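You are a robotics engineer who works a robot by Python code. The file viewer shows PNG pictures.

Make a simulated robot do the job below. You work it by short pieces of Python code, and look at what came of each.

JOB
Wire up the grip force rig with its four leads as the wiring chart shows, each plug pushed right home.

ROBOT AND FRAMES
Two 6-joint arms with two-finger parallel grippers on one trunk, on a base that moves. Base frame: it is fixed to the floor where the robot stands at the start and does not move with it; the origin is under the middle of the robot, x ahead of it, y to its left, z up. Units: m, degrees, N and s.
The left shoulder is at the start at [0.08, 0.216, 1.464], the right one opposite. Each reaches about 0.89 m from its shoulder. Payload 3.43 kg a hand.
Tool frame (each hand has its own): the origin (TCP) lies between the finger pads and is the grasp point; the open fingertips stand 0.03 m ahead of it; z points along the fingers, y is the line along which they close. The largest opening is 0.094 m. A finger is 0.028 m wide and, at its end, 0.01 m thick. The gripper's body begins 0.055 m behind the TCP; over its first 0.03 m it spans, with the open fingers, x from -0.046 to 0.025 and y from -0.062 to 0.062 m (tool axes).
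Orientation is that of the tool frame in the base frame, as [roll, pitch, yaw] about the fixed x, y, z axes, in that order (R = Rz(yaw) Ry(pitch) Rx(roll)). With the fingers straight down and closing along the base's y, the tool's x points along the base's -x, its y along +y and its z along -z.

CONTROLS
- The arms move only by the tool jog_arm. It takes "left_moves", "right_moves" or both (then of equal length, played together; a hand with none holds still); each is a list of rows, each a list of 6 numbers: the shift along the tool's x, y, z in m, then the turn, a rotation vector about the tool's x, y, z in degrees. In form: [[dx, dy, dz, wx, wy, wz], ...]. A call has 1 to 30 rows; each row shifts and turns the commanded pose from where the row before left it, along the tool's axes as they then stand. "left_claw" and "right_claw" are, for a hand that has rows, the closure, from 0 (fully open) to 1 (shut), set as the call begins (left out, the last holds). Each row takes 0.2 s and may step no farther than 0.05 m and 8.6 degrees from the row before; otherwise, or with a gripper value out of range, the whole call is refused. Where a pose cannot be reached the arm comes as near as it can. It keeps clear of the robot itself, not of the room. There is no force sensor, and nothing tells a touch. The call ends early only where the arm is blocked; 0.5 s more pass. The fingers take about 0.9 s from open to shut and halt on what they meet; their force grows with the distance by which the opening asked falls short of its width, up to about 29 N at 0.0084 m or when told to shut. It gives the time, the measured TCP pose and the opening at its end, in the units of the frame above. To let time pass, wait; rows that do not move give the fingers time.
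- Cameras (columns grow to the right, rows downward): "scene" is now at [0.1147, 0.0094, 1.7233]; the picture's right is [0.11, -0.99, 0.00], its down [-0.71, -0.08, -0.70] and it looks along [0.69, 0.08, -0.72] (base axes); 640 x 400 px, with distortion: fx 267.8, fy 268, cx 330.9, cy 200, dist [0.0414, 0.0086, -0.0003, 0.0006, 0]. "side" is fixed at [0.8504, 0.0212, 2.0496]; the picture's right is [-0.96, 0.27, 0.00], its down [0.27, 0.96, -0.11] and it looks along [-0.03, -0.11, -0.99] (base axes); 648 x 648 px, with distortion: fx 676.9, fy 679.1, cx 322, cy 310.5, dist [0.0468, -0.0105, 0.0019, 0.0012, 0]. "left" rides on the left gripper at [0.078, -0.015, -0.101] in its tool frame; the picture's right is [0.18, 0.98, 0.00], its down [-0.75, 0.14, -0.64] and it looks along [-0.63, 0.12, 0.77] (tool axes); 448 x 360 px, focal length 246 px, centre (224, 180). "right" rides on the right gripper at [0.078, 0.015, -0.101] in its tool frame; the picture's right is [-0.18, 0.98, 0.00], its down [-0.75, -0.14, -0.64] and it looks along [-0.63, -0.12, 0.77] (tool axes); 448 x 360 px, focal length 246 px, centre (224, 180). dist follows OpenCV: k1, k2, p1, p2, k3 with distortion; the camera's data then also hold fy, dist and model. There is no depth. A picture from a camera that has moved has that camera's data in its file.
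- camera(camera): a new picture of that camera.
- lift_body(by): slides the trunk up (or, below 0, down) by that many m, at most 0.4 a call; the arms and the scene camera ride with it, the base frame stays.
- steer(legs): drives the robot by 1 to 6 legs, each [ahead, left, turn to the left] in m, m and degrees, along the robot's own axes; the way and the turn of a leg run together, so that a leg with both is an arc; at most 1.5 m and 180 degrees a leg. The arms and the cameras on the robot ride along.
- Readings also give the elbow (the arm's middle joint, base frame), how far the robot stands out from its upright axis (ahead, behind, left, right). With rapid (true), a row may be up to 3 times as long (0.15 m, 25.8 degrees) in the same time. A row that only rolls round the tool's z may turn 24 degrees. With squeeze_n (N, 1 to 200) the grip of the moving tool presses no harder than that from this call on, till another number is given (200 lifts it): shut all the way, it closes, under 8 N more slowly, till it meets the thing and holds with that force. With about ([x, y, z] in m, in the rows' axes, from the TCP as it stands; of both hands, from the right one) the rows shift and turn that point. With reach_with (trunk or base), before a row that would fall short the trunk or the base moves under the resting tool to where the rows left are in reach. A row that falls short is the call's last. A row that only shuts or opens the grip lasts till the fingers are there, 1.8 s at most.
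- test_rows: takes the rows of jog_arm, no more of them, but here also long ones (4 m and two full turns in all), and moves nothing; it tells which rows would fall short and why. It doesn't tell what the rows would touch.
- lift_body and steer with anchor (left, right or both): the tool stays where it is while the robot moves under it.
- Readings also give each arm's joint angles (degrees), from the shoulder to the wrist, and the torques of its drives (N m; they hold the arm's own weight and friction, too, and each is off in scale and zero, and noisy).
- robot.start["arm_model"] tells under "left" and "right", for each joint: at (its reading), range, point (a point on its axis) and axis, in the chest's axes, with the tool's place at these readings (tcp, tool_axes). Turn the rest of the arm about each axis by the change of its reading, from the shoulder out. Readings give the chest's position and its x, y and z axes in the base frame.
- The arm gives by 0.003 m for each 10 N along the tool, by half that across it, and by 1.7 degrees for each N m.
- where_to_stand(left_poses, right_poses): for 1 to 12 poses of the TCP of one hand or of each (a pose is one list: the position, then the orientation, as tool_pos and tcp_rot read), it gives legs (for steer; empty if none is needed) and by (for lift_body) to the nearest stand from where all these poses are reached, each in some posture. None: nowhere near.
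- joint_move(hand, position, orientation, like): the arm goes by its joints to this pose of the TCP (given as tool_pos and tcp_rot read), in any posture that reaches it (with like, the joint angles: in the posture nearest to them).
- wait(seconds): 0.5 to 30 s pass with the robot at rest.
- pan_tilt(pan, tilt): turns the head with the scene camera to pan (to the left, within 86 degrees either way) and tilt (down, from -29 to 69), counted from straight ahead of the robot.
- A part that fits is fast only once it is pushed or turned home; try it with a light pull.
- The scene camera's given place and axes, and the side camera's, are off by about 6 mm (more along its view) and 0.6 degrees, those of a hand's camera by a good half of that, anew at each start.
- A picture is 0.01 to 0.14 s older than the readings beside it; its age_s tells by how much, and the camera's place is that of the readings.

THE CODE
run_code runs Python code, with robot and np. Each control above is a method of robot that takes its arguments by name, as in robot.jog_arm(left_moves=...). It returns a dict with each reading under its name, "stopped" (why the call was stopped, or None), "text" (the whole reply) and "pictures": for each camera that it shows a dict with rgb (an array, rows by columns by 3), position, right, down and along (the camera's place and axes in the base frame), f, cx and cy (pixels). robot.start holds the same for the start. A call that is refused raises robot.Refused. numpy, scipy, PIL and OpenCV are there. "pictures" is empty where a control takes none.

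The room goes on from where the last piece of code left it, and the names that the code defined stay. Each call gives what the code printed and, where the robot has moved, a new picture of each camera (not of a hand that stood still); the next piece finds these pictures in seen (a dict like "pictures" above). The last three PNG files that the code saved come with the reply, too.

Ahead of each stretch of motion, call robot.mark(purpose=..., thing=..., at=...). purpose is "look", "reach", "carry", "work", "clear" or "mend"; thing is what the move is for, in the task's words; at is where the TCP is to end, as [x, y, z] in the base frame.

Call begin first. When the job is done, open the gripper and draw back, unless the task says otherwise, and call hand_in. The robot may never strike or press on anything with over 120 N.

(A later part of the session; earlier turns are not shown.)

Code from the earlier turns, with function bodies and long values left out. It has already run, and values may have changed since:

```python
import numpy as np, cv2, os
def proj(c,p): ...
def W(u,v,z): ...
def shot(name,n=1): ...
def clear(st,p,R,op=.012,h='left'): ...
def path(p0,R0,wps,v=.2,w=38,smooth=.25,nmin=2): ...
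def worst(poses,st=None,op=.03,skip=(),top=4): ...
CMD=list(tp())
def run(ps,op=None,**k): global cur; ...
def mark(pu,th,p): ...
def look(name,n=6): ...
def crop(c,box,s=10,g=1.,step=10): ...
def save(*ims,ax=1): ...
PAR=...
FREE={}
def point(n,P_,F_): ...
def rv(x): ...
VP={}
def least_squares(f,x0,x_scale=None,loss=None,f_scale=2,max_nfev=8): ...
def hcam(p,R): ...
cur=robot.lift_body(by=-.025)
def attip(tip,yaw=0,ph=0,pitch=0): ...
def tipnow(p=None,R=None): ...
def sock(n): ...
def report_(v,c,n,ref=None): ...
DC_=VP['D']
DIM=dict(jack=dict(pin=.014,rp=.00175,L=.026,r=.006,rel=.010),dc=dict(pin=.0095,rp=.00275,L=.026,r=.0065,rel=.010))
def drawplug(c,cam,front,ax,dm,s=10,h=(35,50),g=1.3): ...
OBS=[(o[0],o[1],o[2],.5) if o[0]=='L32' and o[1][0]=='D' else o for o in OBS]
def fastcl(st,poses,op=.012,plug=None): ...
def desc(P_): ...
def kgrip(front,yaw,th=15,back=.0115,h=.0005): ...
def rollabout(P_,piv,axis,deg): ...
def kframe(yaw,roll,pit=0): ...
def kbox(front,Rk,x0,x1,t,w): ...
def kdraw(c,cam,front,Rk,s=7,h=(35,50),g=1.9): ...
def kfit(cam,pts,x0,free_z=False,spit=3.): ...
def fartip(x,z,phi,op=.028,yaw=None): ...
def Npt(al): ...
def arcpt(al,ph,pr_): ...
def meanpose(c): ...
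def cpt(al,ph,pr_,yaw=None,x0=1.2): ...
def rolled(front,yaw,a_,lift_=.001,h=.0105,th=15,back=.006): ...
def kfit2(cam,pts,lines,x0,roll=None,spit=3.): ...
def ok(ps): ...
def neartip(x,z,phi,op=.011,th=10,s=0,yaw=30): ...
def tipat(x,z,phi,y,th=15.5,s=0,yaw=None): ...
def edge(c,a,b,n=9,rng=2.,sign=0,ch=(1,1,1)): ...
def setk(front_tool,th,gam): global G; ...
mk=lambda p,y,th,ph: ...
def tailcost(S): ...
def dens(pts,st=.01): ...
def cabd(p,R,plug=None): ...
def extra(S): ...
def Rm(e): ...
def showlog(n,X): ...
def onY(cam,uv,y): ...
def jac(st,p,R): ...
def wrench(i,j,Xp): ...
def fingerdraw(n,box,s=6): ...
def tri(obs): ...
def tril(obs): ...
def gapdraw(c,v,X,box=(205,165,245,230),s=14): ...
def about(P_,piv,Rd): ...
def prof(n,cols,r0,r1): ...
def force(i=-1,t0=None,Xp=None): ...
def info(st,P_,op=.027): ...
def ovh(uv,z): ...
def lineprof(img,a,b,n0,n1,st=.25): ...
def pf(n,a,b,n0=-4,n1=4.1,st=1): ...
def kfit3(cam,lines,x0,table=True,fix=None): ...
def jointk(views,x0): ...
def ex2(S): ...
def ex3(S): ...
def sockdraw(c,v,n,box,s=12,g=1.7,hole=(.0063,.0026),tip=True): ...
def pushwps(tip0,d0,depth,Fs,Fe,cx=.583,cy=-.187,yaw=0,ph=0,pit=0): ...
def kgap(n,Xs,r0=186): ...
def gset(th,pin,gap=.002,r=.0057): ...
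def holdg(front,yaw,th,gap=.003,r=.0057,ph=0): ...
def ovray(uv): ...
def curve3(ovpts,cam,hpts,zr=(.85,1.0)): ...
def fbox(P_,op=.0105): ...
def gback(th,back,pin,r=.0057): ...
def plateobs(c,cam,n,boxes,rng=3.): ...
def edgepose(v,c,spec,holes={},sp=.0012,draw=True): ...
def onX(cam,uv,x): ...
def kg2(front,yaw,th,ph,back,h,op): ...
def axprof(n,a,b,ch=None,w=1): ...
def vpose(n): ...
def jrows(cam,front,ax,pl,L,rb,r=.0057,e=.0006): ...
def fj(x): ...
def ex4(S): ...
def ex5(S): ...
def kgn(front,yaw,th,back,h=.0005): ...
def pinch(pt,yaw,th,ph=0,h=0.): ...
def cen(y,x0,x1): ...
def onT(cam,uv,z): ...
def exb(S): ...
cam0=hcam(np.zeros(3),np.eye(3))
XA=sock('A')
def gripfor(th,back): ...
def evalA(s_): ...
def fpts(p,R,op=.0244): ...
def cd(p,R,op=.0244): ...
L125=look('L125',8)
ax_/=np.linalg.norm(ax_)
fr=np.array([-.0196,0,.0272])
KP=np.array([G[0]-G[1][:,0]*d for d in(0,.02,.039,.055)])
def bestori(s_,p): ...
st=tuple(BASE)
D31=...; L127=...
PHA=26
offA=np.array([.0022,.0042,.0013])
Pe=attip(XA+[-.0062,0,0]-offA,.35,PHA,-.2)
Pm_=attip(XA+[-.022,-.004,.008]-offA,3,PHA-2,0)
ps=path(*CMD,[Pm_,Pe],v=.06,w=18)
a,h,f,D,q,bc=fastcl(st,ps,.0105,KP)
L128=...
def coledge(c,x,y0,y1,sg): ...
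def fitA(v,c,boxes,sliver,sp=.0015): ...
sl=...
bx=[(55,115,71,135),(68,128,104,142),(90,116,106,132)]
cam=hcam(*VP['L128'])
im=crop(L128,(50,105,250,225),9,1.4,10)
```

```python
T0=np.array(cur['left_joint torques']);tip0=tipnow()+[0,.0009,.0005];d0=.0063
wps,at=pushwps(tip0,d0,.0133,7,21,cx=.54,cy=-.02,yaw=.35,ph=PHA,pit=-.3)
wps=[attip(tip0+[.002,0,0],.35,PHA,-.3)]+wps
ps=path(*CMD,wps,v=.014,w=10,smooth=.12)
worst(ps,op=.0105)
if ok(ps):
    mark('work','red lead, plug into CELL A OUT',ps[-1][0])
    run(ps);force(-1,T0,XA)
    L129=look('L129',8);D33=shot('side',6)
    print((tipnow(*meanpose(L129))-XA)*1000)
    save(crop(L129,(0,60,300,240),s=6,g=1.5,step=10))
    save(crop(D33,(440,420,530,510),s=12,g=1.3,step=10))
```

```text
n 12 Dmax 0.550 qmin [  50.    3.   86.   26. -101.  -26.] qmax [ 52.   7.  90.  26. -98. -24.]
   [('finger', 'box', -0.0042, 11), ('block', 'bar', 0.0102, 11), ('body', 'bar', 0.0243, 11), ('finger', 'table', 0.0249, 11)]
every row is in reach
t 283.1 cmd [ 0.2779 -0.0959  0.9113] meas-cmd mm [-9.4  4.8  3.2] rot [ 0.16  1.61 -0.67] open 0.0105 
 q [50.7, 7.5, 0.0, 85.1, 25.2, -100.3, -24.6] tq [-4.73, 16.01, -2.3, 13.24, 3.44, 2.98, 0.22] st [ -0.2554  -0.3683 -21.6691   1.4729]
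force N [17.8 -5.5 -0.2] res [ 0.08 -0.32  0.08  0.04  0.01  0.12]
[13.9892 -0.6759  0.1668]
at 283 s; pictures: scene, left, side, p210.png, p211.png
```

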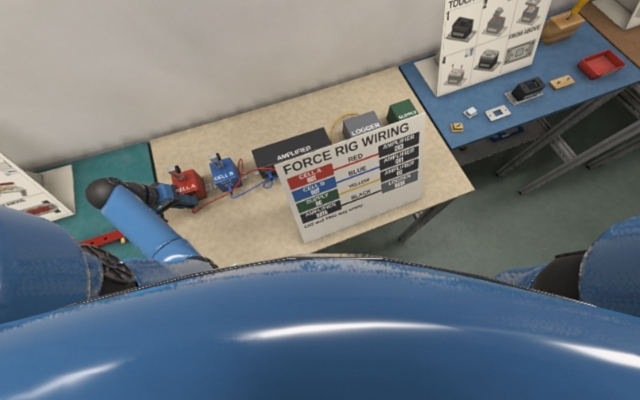

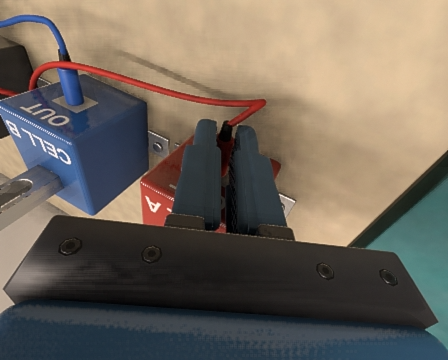

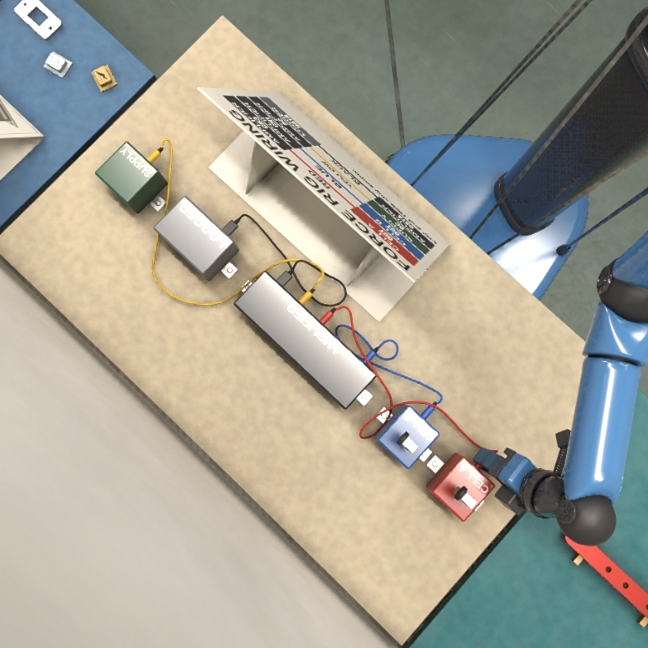

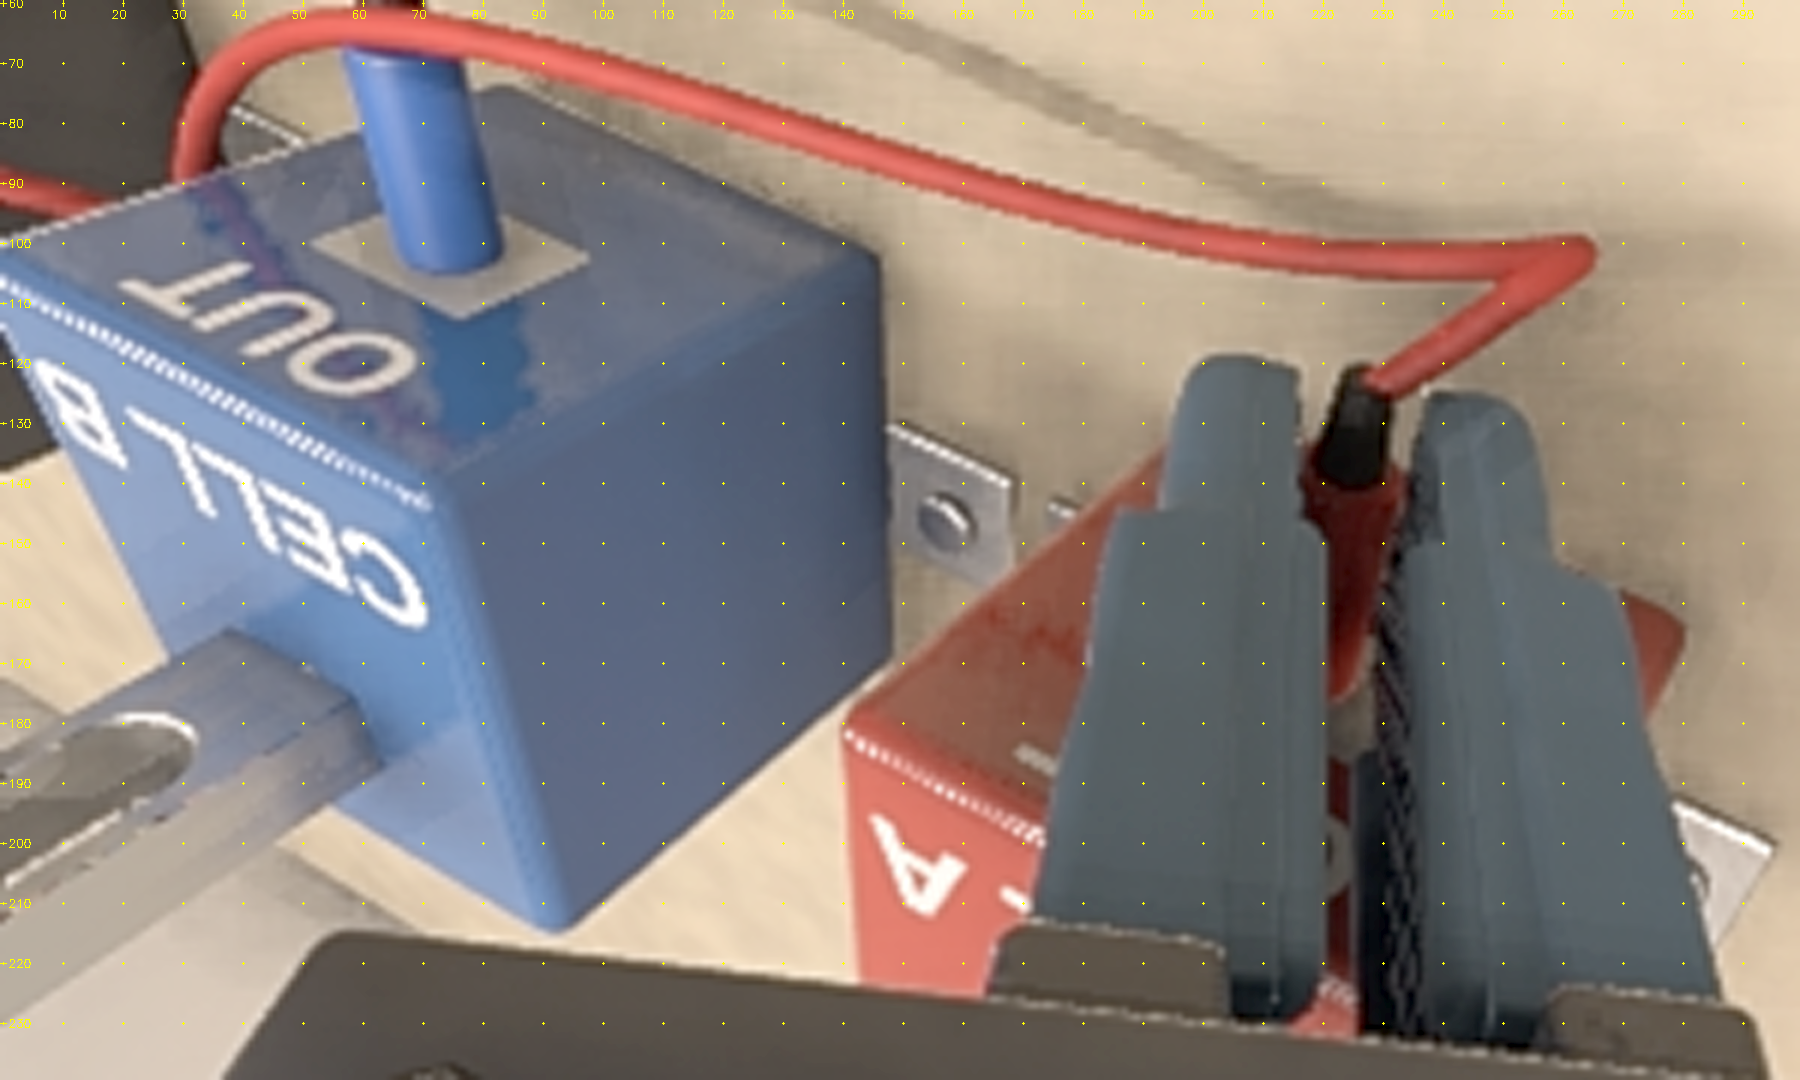

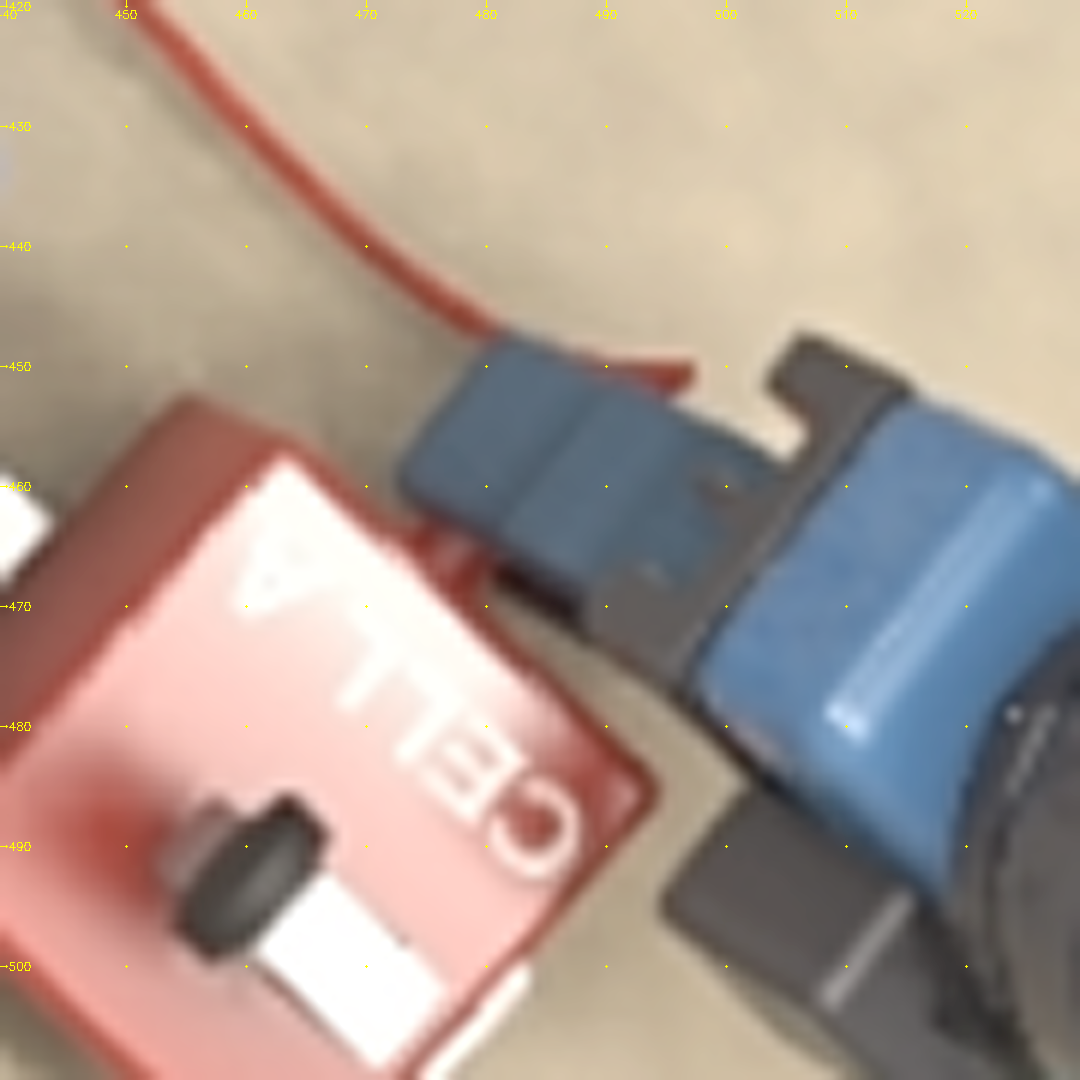

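```python
print(L129['rgb'][174:194,221:228,1].T)
sl=[('BL','TL',(x,coledge(L129,x,181,191,-1))) for x in(223,224)];print(sl)
bx=[(48,92,64,110),(60,103,100,118),(84,92,102,108)]
fitA('L129',L129,bx,sl,sp=.002)
cam=hcam(*VP['L129'])
save(*[drawplug(L129,cam,XA-[gap,0,0],np.array([1.,0,0]),DIM['jack'],g=1.8) for gap in(.0007,.002)])
print('clear',clear(st,*VP['L129'],.0105)[1][:3])
```

```text
[[23 23 30 37 35 35 35 33 33 34 34 32 19 16 17 16 14 14 14 15]
 [12 16 35 33 31 31 34 34 33 29 29 29 13  4  4  4  4  4  4  4]
 [15 25 44 34 32 35 37 38 35 32 31 32 29  8  5  6  6  4  4  5]
 [30 43 34 34 38 40 42 42 38 37 32 34 34 17  7  9  9  9  9  9]
 [58 41 31 34 38 42 45 41 37 37 36 37 33 25 23 27 28 29 28 28]
 [42 37 39 39 42 45 45 45 42 41 40 32 19 16 16 18 18 18 18 17]
 [43 46 44 47 50 51 50 49 46 44 43 18 11 12 13 13 13 13 13 13]]
[('BL', 'TL', (223, np.float64(186.5))), ('BL', 'TL', (224, np.float64(186.87037037037038)))]
L129 n 70 d mm [-2.21  3.6   1.92] sd [0.55 0.18 0.53] deg [-0.05 -0.    0.01] rms B 0.11 sliver [ 0.67 -0.36]
tip-socket mm [11.79  2.91  2.1 ]  cmd tip-socket [22.5 -3.7 -0.8]
clear [(0.0067, 'finger', 'box'), (0.0193, 'block', 'bar'), (0.0291, 'finger', 'table')]
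at 283 s; pictures: p212.png
```

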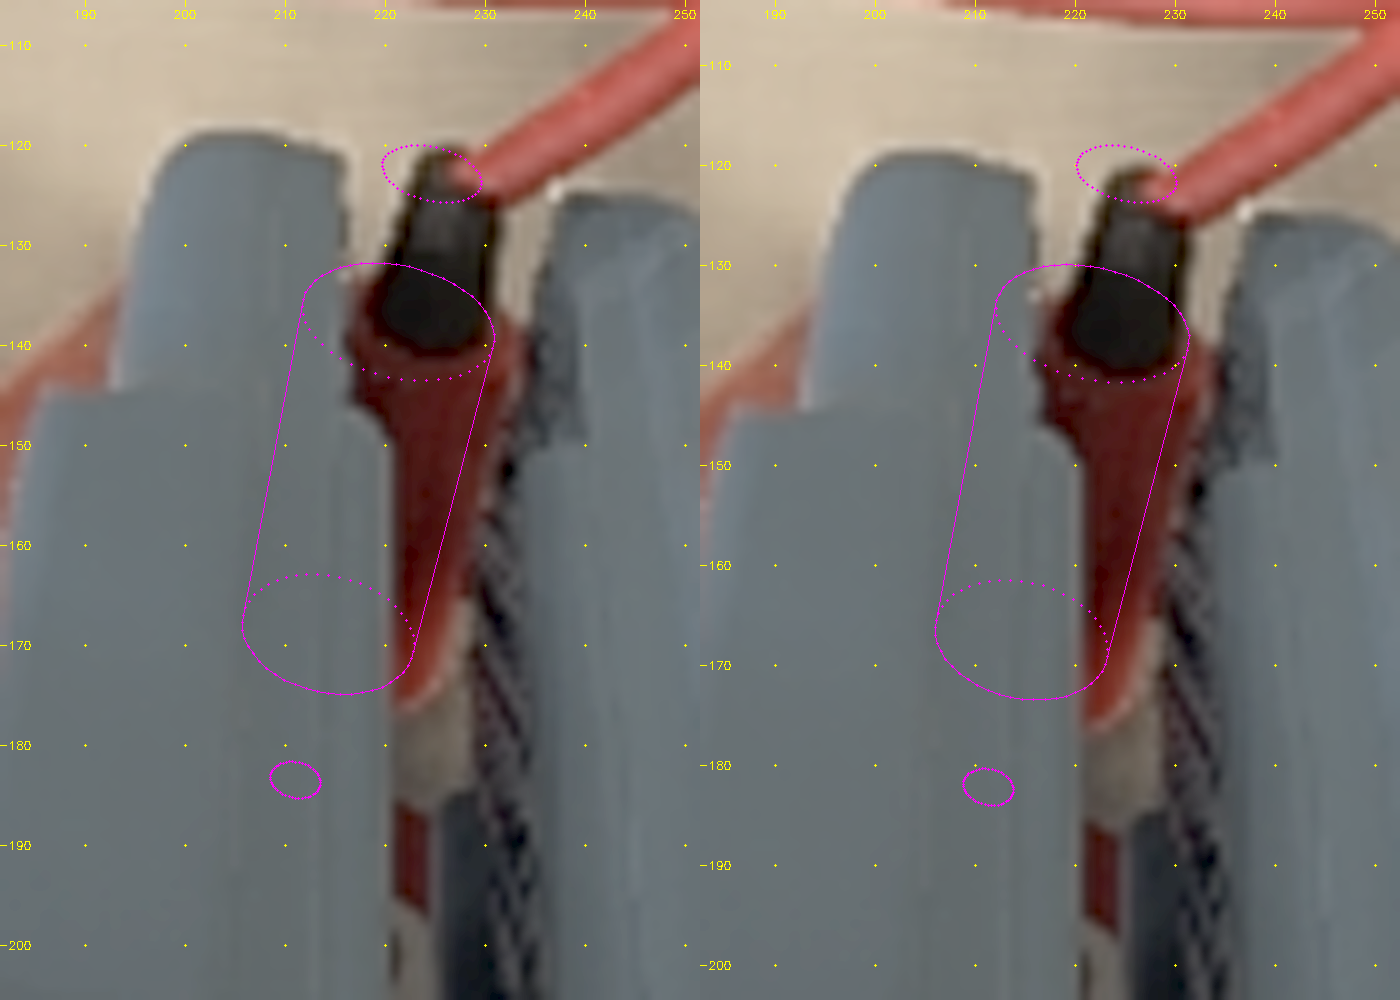

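```python
sl=[('TL','TR',(x,coledge(L129,x,181,191,-1))) for x in(222,223)];print(sl)
fitA('L129',L129,bx,sl,sp=.002)
cam=hcam(*VP['L129'])
save(*[drawplug(L129,cam,XA-[gap,0,0],np.array([1.,0,0]),DIM['jack'],g=1.8) for gap in(.0007,.002)])
print('clear',clear(st,*VP['L129'],.0105)[1][:3])
```

```text
[('TL', 'TR', (222, np.float64(185.86))), ('TL', 'TR', (223, np.float64(186.5)))]
L129 n 72 d mm [-0.14  0.63  0.04] sd [0.83 1.06 0.79] deg [ 0.02  0.02 -0.  ] rms B 0.09 sliver [ 0.07 -0.06]
tip-socket mm [13.84 -0.05  0.19]  cmd tip-socket [22.5 -3.7 -0.8]
clear [(0.0046, 'finger', 'box'), (0.0156, 'block', 'bar'), (0.0273, 'finger', 'table')]
at 283 s; pictures: p213.png
```

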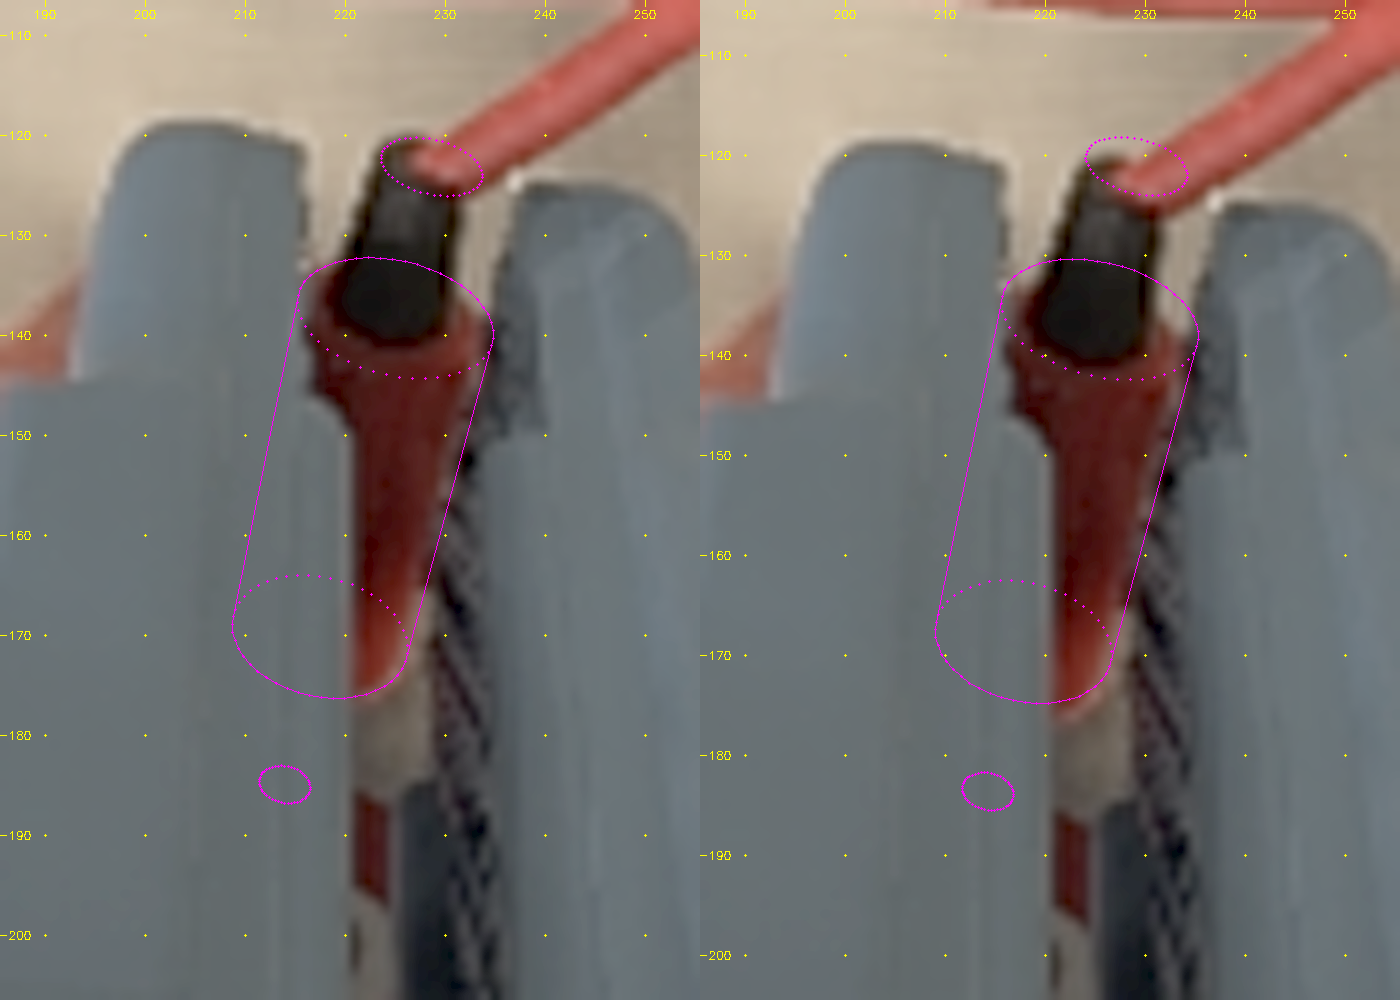

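```python
Pp_=attip(tip0+[d0+.0133+.54*24e-3,.0013,0],.35,PHA,-.3-.06*24)
ps=path(*CMD,[Pp_],v=.01,w=10,smooth=.12)
if ok(ps):
    mark('work','red lead, press the plug home in CELL A OUT',Pp_[0])
    run(ps);force(-1,T0,XA)
    L130=look('L130',8)
    sl=[('TL','TR',(x,coledge(L130,x,180,191,-1))) for x in(222,223)]
    fitA('L130',L130,bx,sl,sp=.002)
    slip=(tipnow(*VP['L130'])-XA)[0]
    Pq=attip(tip0+[d0+min(max(slip,.0135),.016)-.0032,-.0003,0],.35,PHA,0)
    ps=path(*CMD,[Pq],v=.02,w=10,smooth=.12)
    mark('work','red lead, light pull on the plug in CELL A OUT',Pq[0])
    run(ps);force(-1,T0,XA)
    L131=look('L131',8)
    sl=[('TL','TR',(x,coledge(L131,x,180,191,-1))) for x in(222,223)]
    fitA('L131',L131,bx,sl,sp=.002)
    save(*[drawplug(c_,hcam(*VP[v_]),XA-[.0007,0,0],np.array([1.,0,0]),DIM['jack'],g=1.8) for c_,v_ in((L130,'L130'),(L131,'L131'))])
```

```text
every row is in reach
t 283.9 cmd [ 0.2795 -0.0942  0.9112] meas-cmd mm [-8.9  2.6  2.8] rot [-0.04  1.97 -0.97] open 0.0105 
 q [50.8, 7.9, 0.0, 84.6, 25.2, -100.5, -24.7] tq [-3.88, 17.12, -2.34, 15.2, 3.24, 3.39, 0.21] st [ -0.2556  -0.3704 -21.7096   1.474 ]
force N [18.5 -2.8  2. ] res [-0.01 -1.17  0.91 -0.01  0.04  0.06]
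L130 n 72 d mm [-0.07  0.38 -0.06] sd [0.82 1.07 0.79] deg [0.03 0.02 0.  ] rms B 0.09 sliver [-0.06  0.07]
tip-socket mm [15.31 -0.07 -0.15]  cmd tip-socket [24.2 -2.  -0.8]
t 285.2 cmd [ 0.2661 -0.0954  0.9122] meas-cmd mm [4.3 3.5 1.8] rot [ 0.48  0.12 -0.07] open 0.0104 
 q [51.0, 6.8, 0.0, 86.5, 25.1, -100.6, -24.7] tq [-0.51, 7.81, -2.22, 9.51, 1.01, -0.89, 0.09] st [ -0.2484  -0.3697 -21.7388   1.4731]
force N [-3.3 -0.6  2.4] res [ 0.39 -0.05 -0.76  0.17  0.02 -0.09]
L131 n 71 d mm [ 1.44  1.   -0.71] sd [0.84 1.08 0.8 ] deg [0.06 0.   0.03] rms B 0.08 sliver [-0.11  0.13]
tip-socket mm [14.75  0.48  0.45]  cmd tip-socket [10.  -3.6 -0.8]
at 285 s; pictures: scene, right, side, p214.png
```

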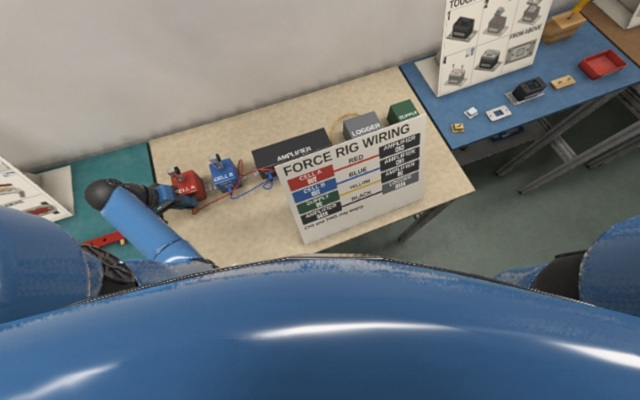

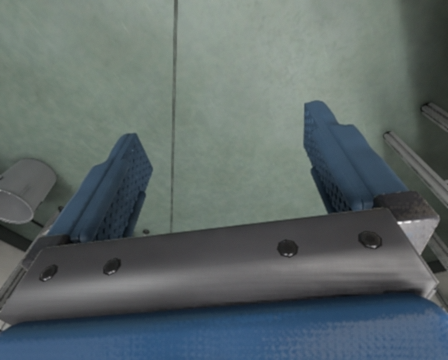

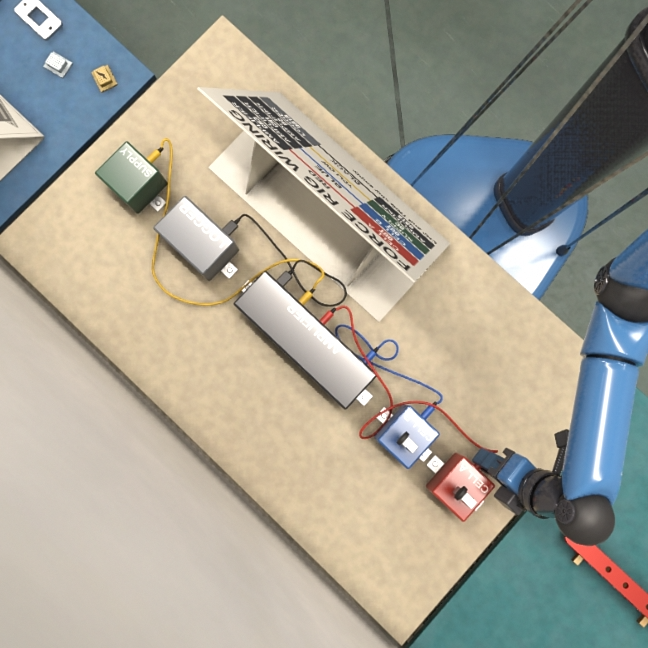

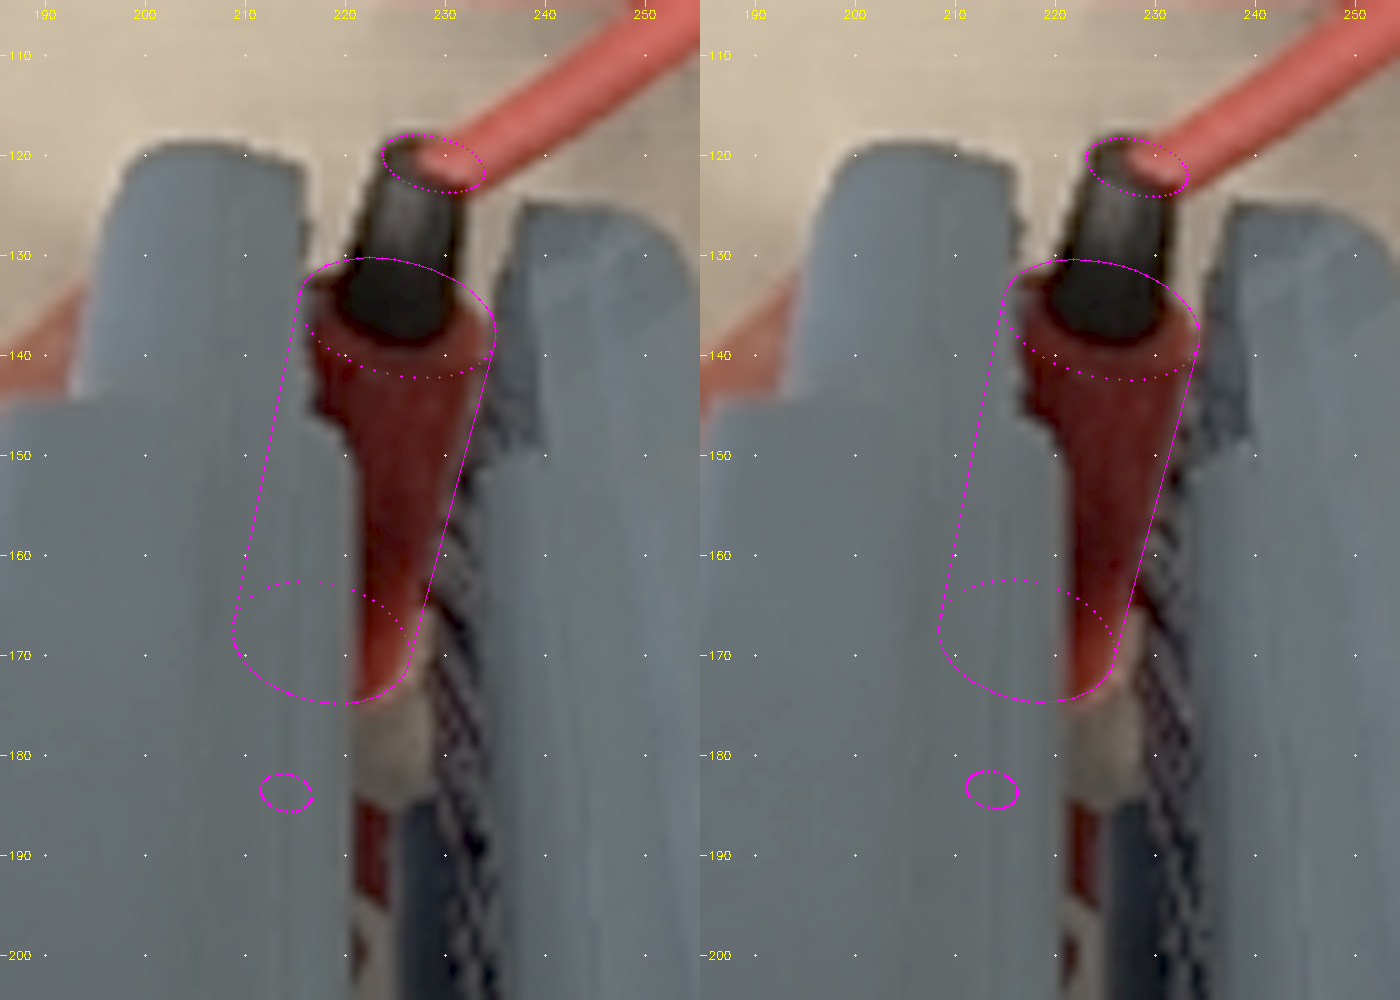

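```python
Pr=(CMD[0]-CMD[1][:,2]*.035+[-.004,0,0],CMD[1])
Pf=mk((.17,-.06,1.04),0,-8,18);print(info(st,Pf,.094))
ps=path(*CMD,[Pr,Pf],v=.12,w=25)
for p in ps:print(desc(p))
worst(ps[:2],op=.028);worst(ps[3:],op=.094)
k_=3
if ok(ps):
    mark('clear','red lead, plug in CELL A OUT',Pf[0])
    run([(CMD[0].copy(),CMD[1].copy())]*3+ps[:k_],op=.028)
    run(ps[k_:],op=.094)
    L132=look('L132',8);D34=shot('side',10);S34=shot('scene',8)
    save(crop(D34,(80,120,540,540),s=4,g=1.2,step=40))
    save(crop(L132,(0,0,448,360),s=3,g=1.3,step=20))
```

```text
D 0.395 q [  62.   -3.  122.   23. -123.  -27.] body 0.142 self False [(0.1328, 'finger', 'box'), (0.135, 'finger', 'bar')]
([0.265, -0.093, 0.916], 'yaw 0 th -5 ph 26')
([0.262, -0.087, 0.93], 'yaw 0 th -5 ph 26')
([0.254, -0.08, 0.947], 'yaw 0 th -5 ph 25')
([0.241, -0.076, 0.963], 'yaw 0 th -6 ph 24')
([0.226, -0.073, 0.98], 'yaw 0 th -6 ph 23')
([0.211, -0.069, 0.995], 'yaw 0 th -7 ph 22')
([0.197, -0.066, 1.011], 'yaw 0 th -7 ph 20')
([0.183, -0.063, 1.026], 'yaw 0 th -8 ph 19')
([0.173, -0.061, 1.037], 'yaw 0 th -8 ph 18')
([0.17, -0.06, 1.04], 'yaw 0 th -8 ph 18')
n 2 Dmax 0.542 qmin [  51.    6.   88.   26. -104.  -25.] qmax [  52.    6.   90.   26. -101.  -25.]
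   [('finger', 'box', 0.0094, 0), ('block', 'bar', 0.018, 0), ('finger', 'table', 0.0265, 0), ('body', 'bar', 0.0356, 0)]
n 7 Dmax 0.497 qmin [  55.   -3.   99.   23. -123.  -27.] qmax [  62.    4.  123.   25. -110.  -25.]
   [('finger', 'box', 0.0407, 0), ('block', 'bar', 0.0525, 0), ('finger', 'table', 0.0595, 0), ('finger', 'bar', 0.0634, 0)]
left hand would fall short: row 7, 8, 9 (row 7: joint 5 at its end (1 is at the shoulder); short by 0.024 m and 1.0 degrees; no clear posture reaches the last pose from here; it does with the base -0.141 m ahead and 0.141 to the left; it does with the tool turned by [14.0, -3.0, 5.0] degrees about t
at 285 s; pictures: scene, side
```

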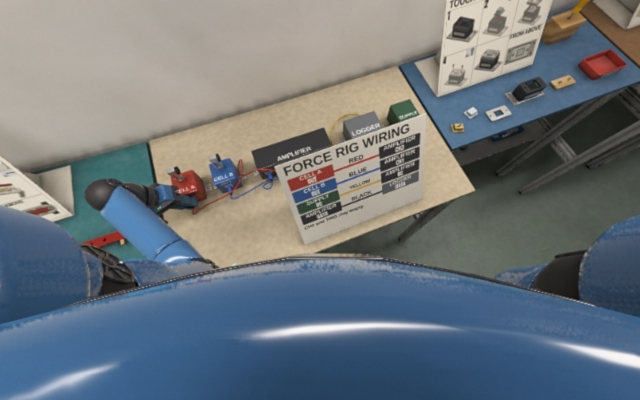

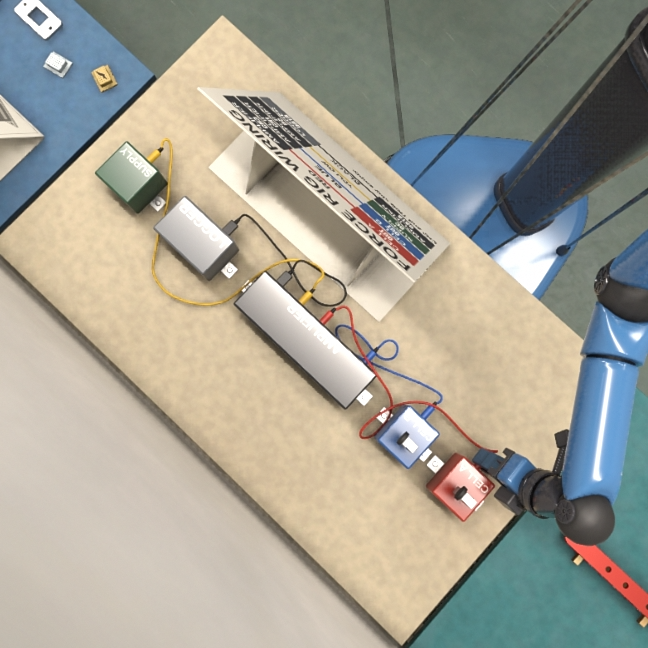

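```python
Pf=mk((.175,-.075,1.03),0,-20,8);print(info(st,Pf,.094))
ps=path(*CMD,[Pr,Pf],v=.12,w=25)
worst(ps[:2],op=.028);worst(ps[3:],op=.094)
a,h,f,D,q,bc=fastcl(st,ps,.028);print(bc.round(3),q[:,4].round(0))
k_=3
if bc.min()>.09 and q[:,4].min()>-112 and ok(ps):
    mark('clear','red lead, plug in CELL A OUT',Pf[0])
    run([(CMD[0].copy(),CMD[1].copy())]*3+ps[:k_],op=.028)
    run(ps[k_:],op=.094)
    L132=look('L132',8);D34=shot('side',10);S34=shot('scene',8)
    save(crop(D34,(80,120,540,540),s=4,g=1.2,step=40))
    save(crop(L132,(0,0,448,360),s=3,g=1.3,step=20))
```

```text
D 0.357 q [  59.  -13.  130.   19. -104.  -29.] body 0.085 self True [(0.1229, 'finger', 'bar'), (0.1231, 'finger', 'box')]
n 2 Dmax 0.542 qmin [  52.    6.   88.   26. -104.  -25.] qmax [  53.    6.   91.   26. -101.  -25.]
   [('finger', 'box', 0.0095, 0), ('block', 'bar', 0.0182, 0), ('finger', 'table', 0.0269, 0), ('body', 'bar', 0.0357, 0)]
n 6 Dmax 0.478 qmin [  55.  -14.  104.   19. -107.  -29.] qmax [  59.    0.  130.   24. -104.  -25.]
   [('finger', 'box', 0.0424, 0), ('block', 'bar', 0.0588, 0), ('finger', 'table', 0.0644, 0), ('finger', 'bar', 0.0664, 0)]
[0.19  0.189 0.181 0.162 0.142 0.122 0.104 0.09  0.085] [-101. -104. -106. -107. -107. -106. -105. -104. -104.]
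at 285 s; pictures: none, as the robot has not moved
```

```python
Pf=mk((.195,-.055,1.03),0,-20,8);print(info(st,Pf,.094))
ps=path(*CMD,[Pr,Pf],v=.12,w=25)
worst(ps[:2],op=.028);worst(ps[3:],op=.094)
a,h,f,D,q,bc=fastcl(st,ps,.028);print(bc.round(3),q[:,4].round(0))
k_=3
if bc.min()>.09 and q[:,4].min()>-112 and ok(ps):
    mark('clear','red lead, plug in CELL A OUT',Pf[0])
    run([(CMD[0].copy(),CMD[1].copy())]*3+ps[:k_],op=.028)
    run(ps[k_:],op=.094)
    L132=look('L132',8);D34=shot('side',10);S34=shot('scene',8)
    save(crop(D34,(80,120,540,540),s=4,g=1.2,step=40))
    save(crop(L132,(0,0,448,360),s=3,g=1.3,step=20))
```

```text
D 0.378 q [  59.   -9.  126.   19. -105.  -29.] body 0.110 self True [(0.1029, 'finger', 'bar'), (0.1122, 'finger', 'box')]
n 2 Dmax 0.542 qmin [  51.    6.   88.   26. -104.  -25.] qmax [  52.    6.   90.   26. -101.  -25.]
   [('finger', 'box', 0.0094, 0), ('block', 'bar', 0.018, 0), ('finger', 'table', 0.0265, 0), ('body', 'bar', 0.0356, 0)]
n 6 Dmax 0.485 qmin [  55.   -9.  102.   19. -107.  -30.] qmax [  60.    2.  126.   24. -105.  -25.]
   [('finger', 'box', 0.0406, 0), ('block', 'bar', 0.0557, 0), ('finger', 'bar', 0.06, 0), ('finger', 'table', 0.0632, 0)]
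[0.19  0.19  0.183 0.169 0.153 0.138 0.123 0.113 0.11 ] [-101. -104. -106. -107. -107. -106. -106. -105. -105.]
every row is in reach
t 287.5 cmd [ 0.2541 -0.0793  0.9481] meas-cmd mm [1.  3.1 1.9] rot [ 0.16  0.33 -0.11] open 0.0274 
 q [53.7, 5.3, 0.0, 94.9, 24.9, -106.6, -24.8] tq [-0.68, 9.03, -2.28, 9.1, 0.7, -0.08, 0.08] st [ -0.2493  -0.3699 -21.7096   1.4727]
t 289.0 cmd [ 0.195 -0.055  1.03 ] meas-cmd mm [1.9 2.2 1.8] rot [ 0.37  0.31 -0.46] open 0.0941 
 q [59.2, -8.2, 0.0, 125.9, 18.4, -105.4, -29.6] tq [-0.87, 4.98, -2.35, 9.39, 0.54, 0.21, 0.06] st [ -0.2491  -0.3697 -21.7039   1.4727]
at 289 s; pictures: scene, left, side, p215.png, p216.png
```

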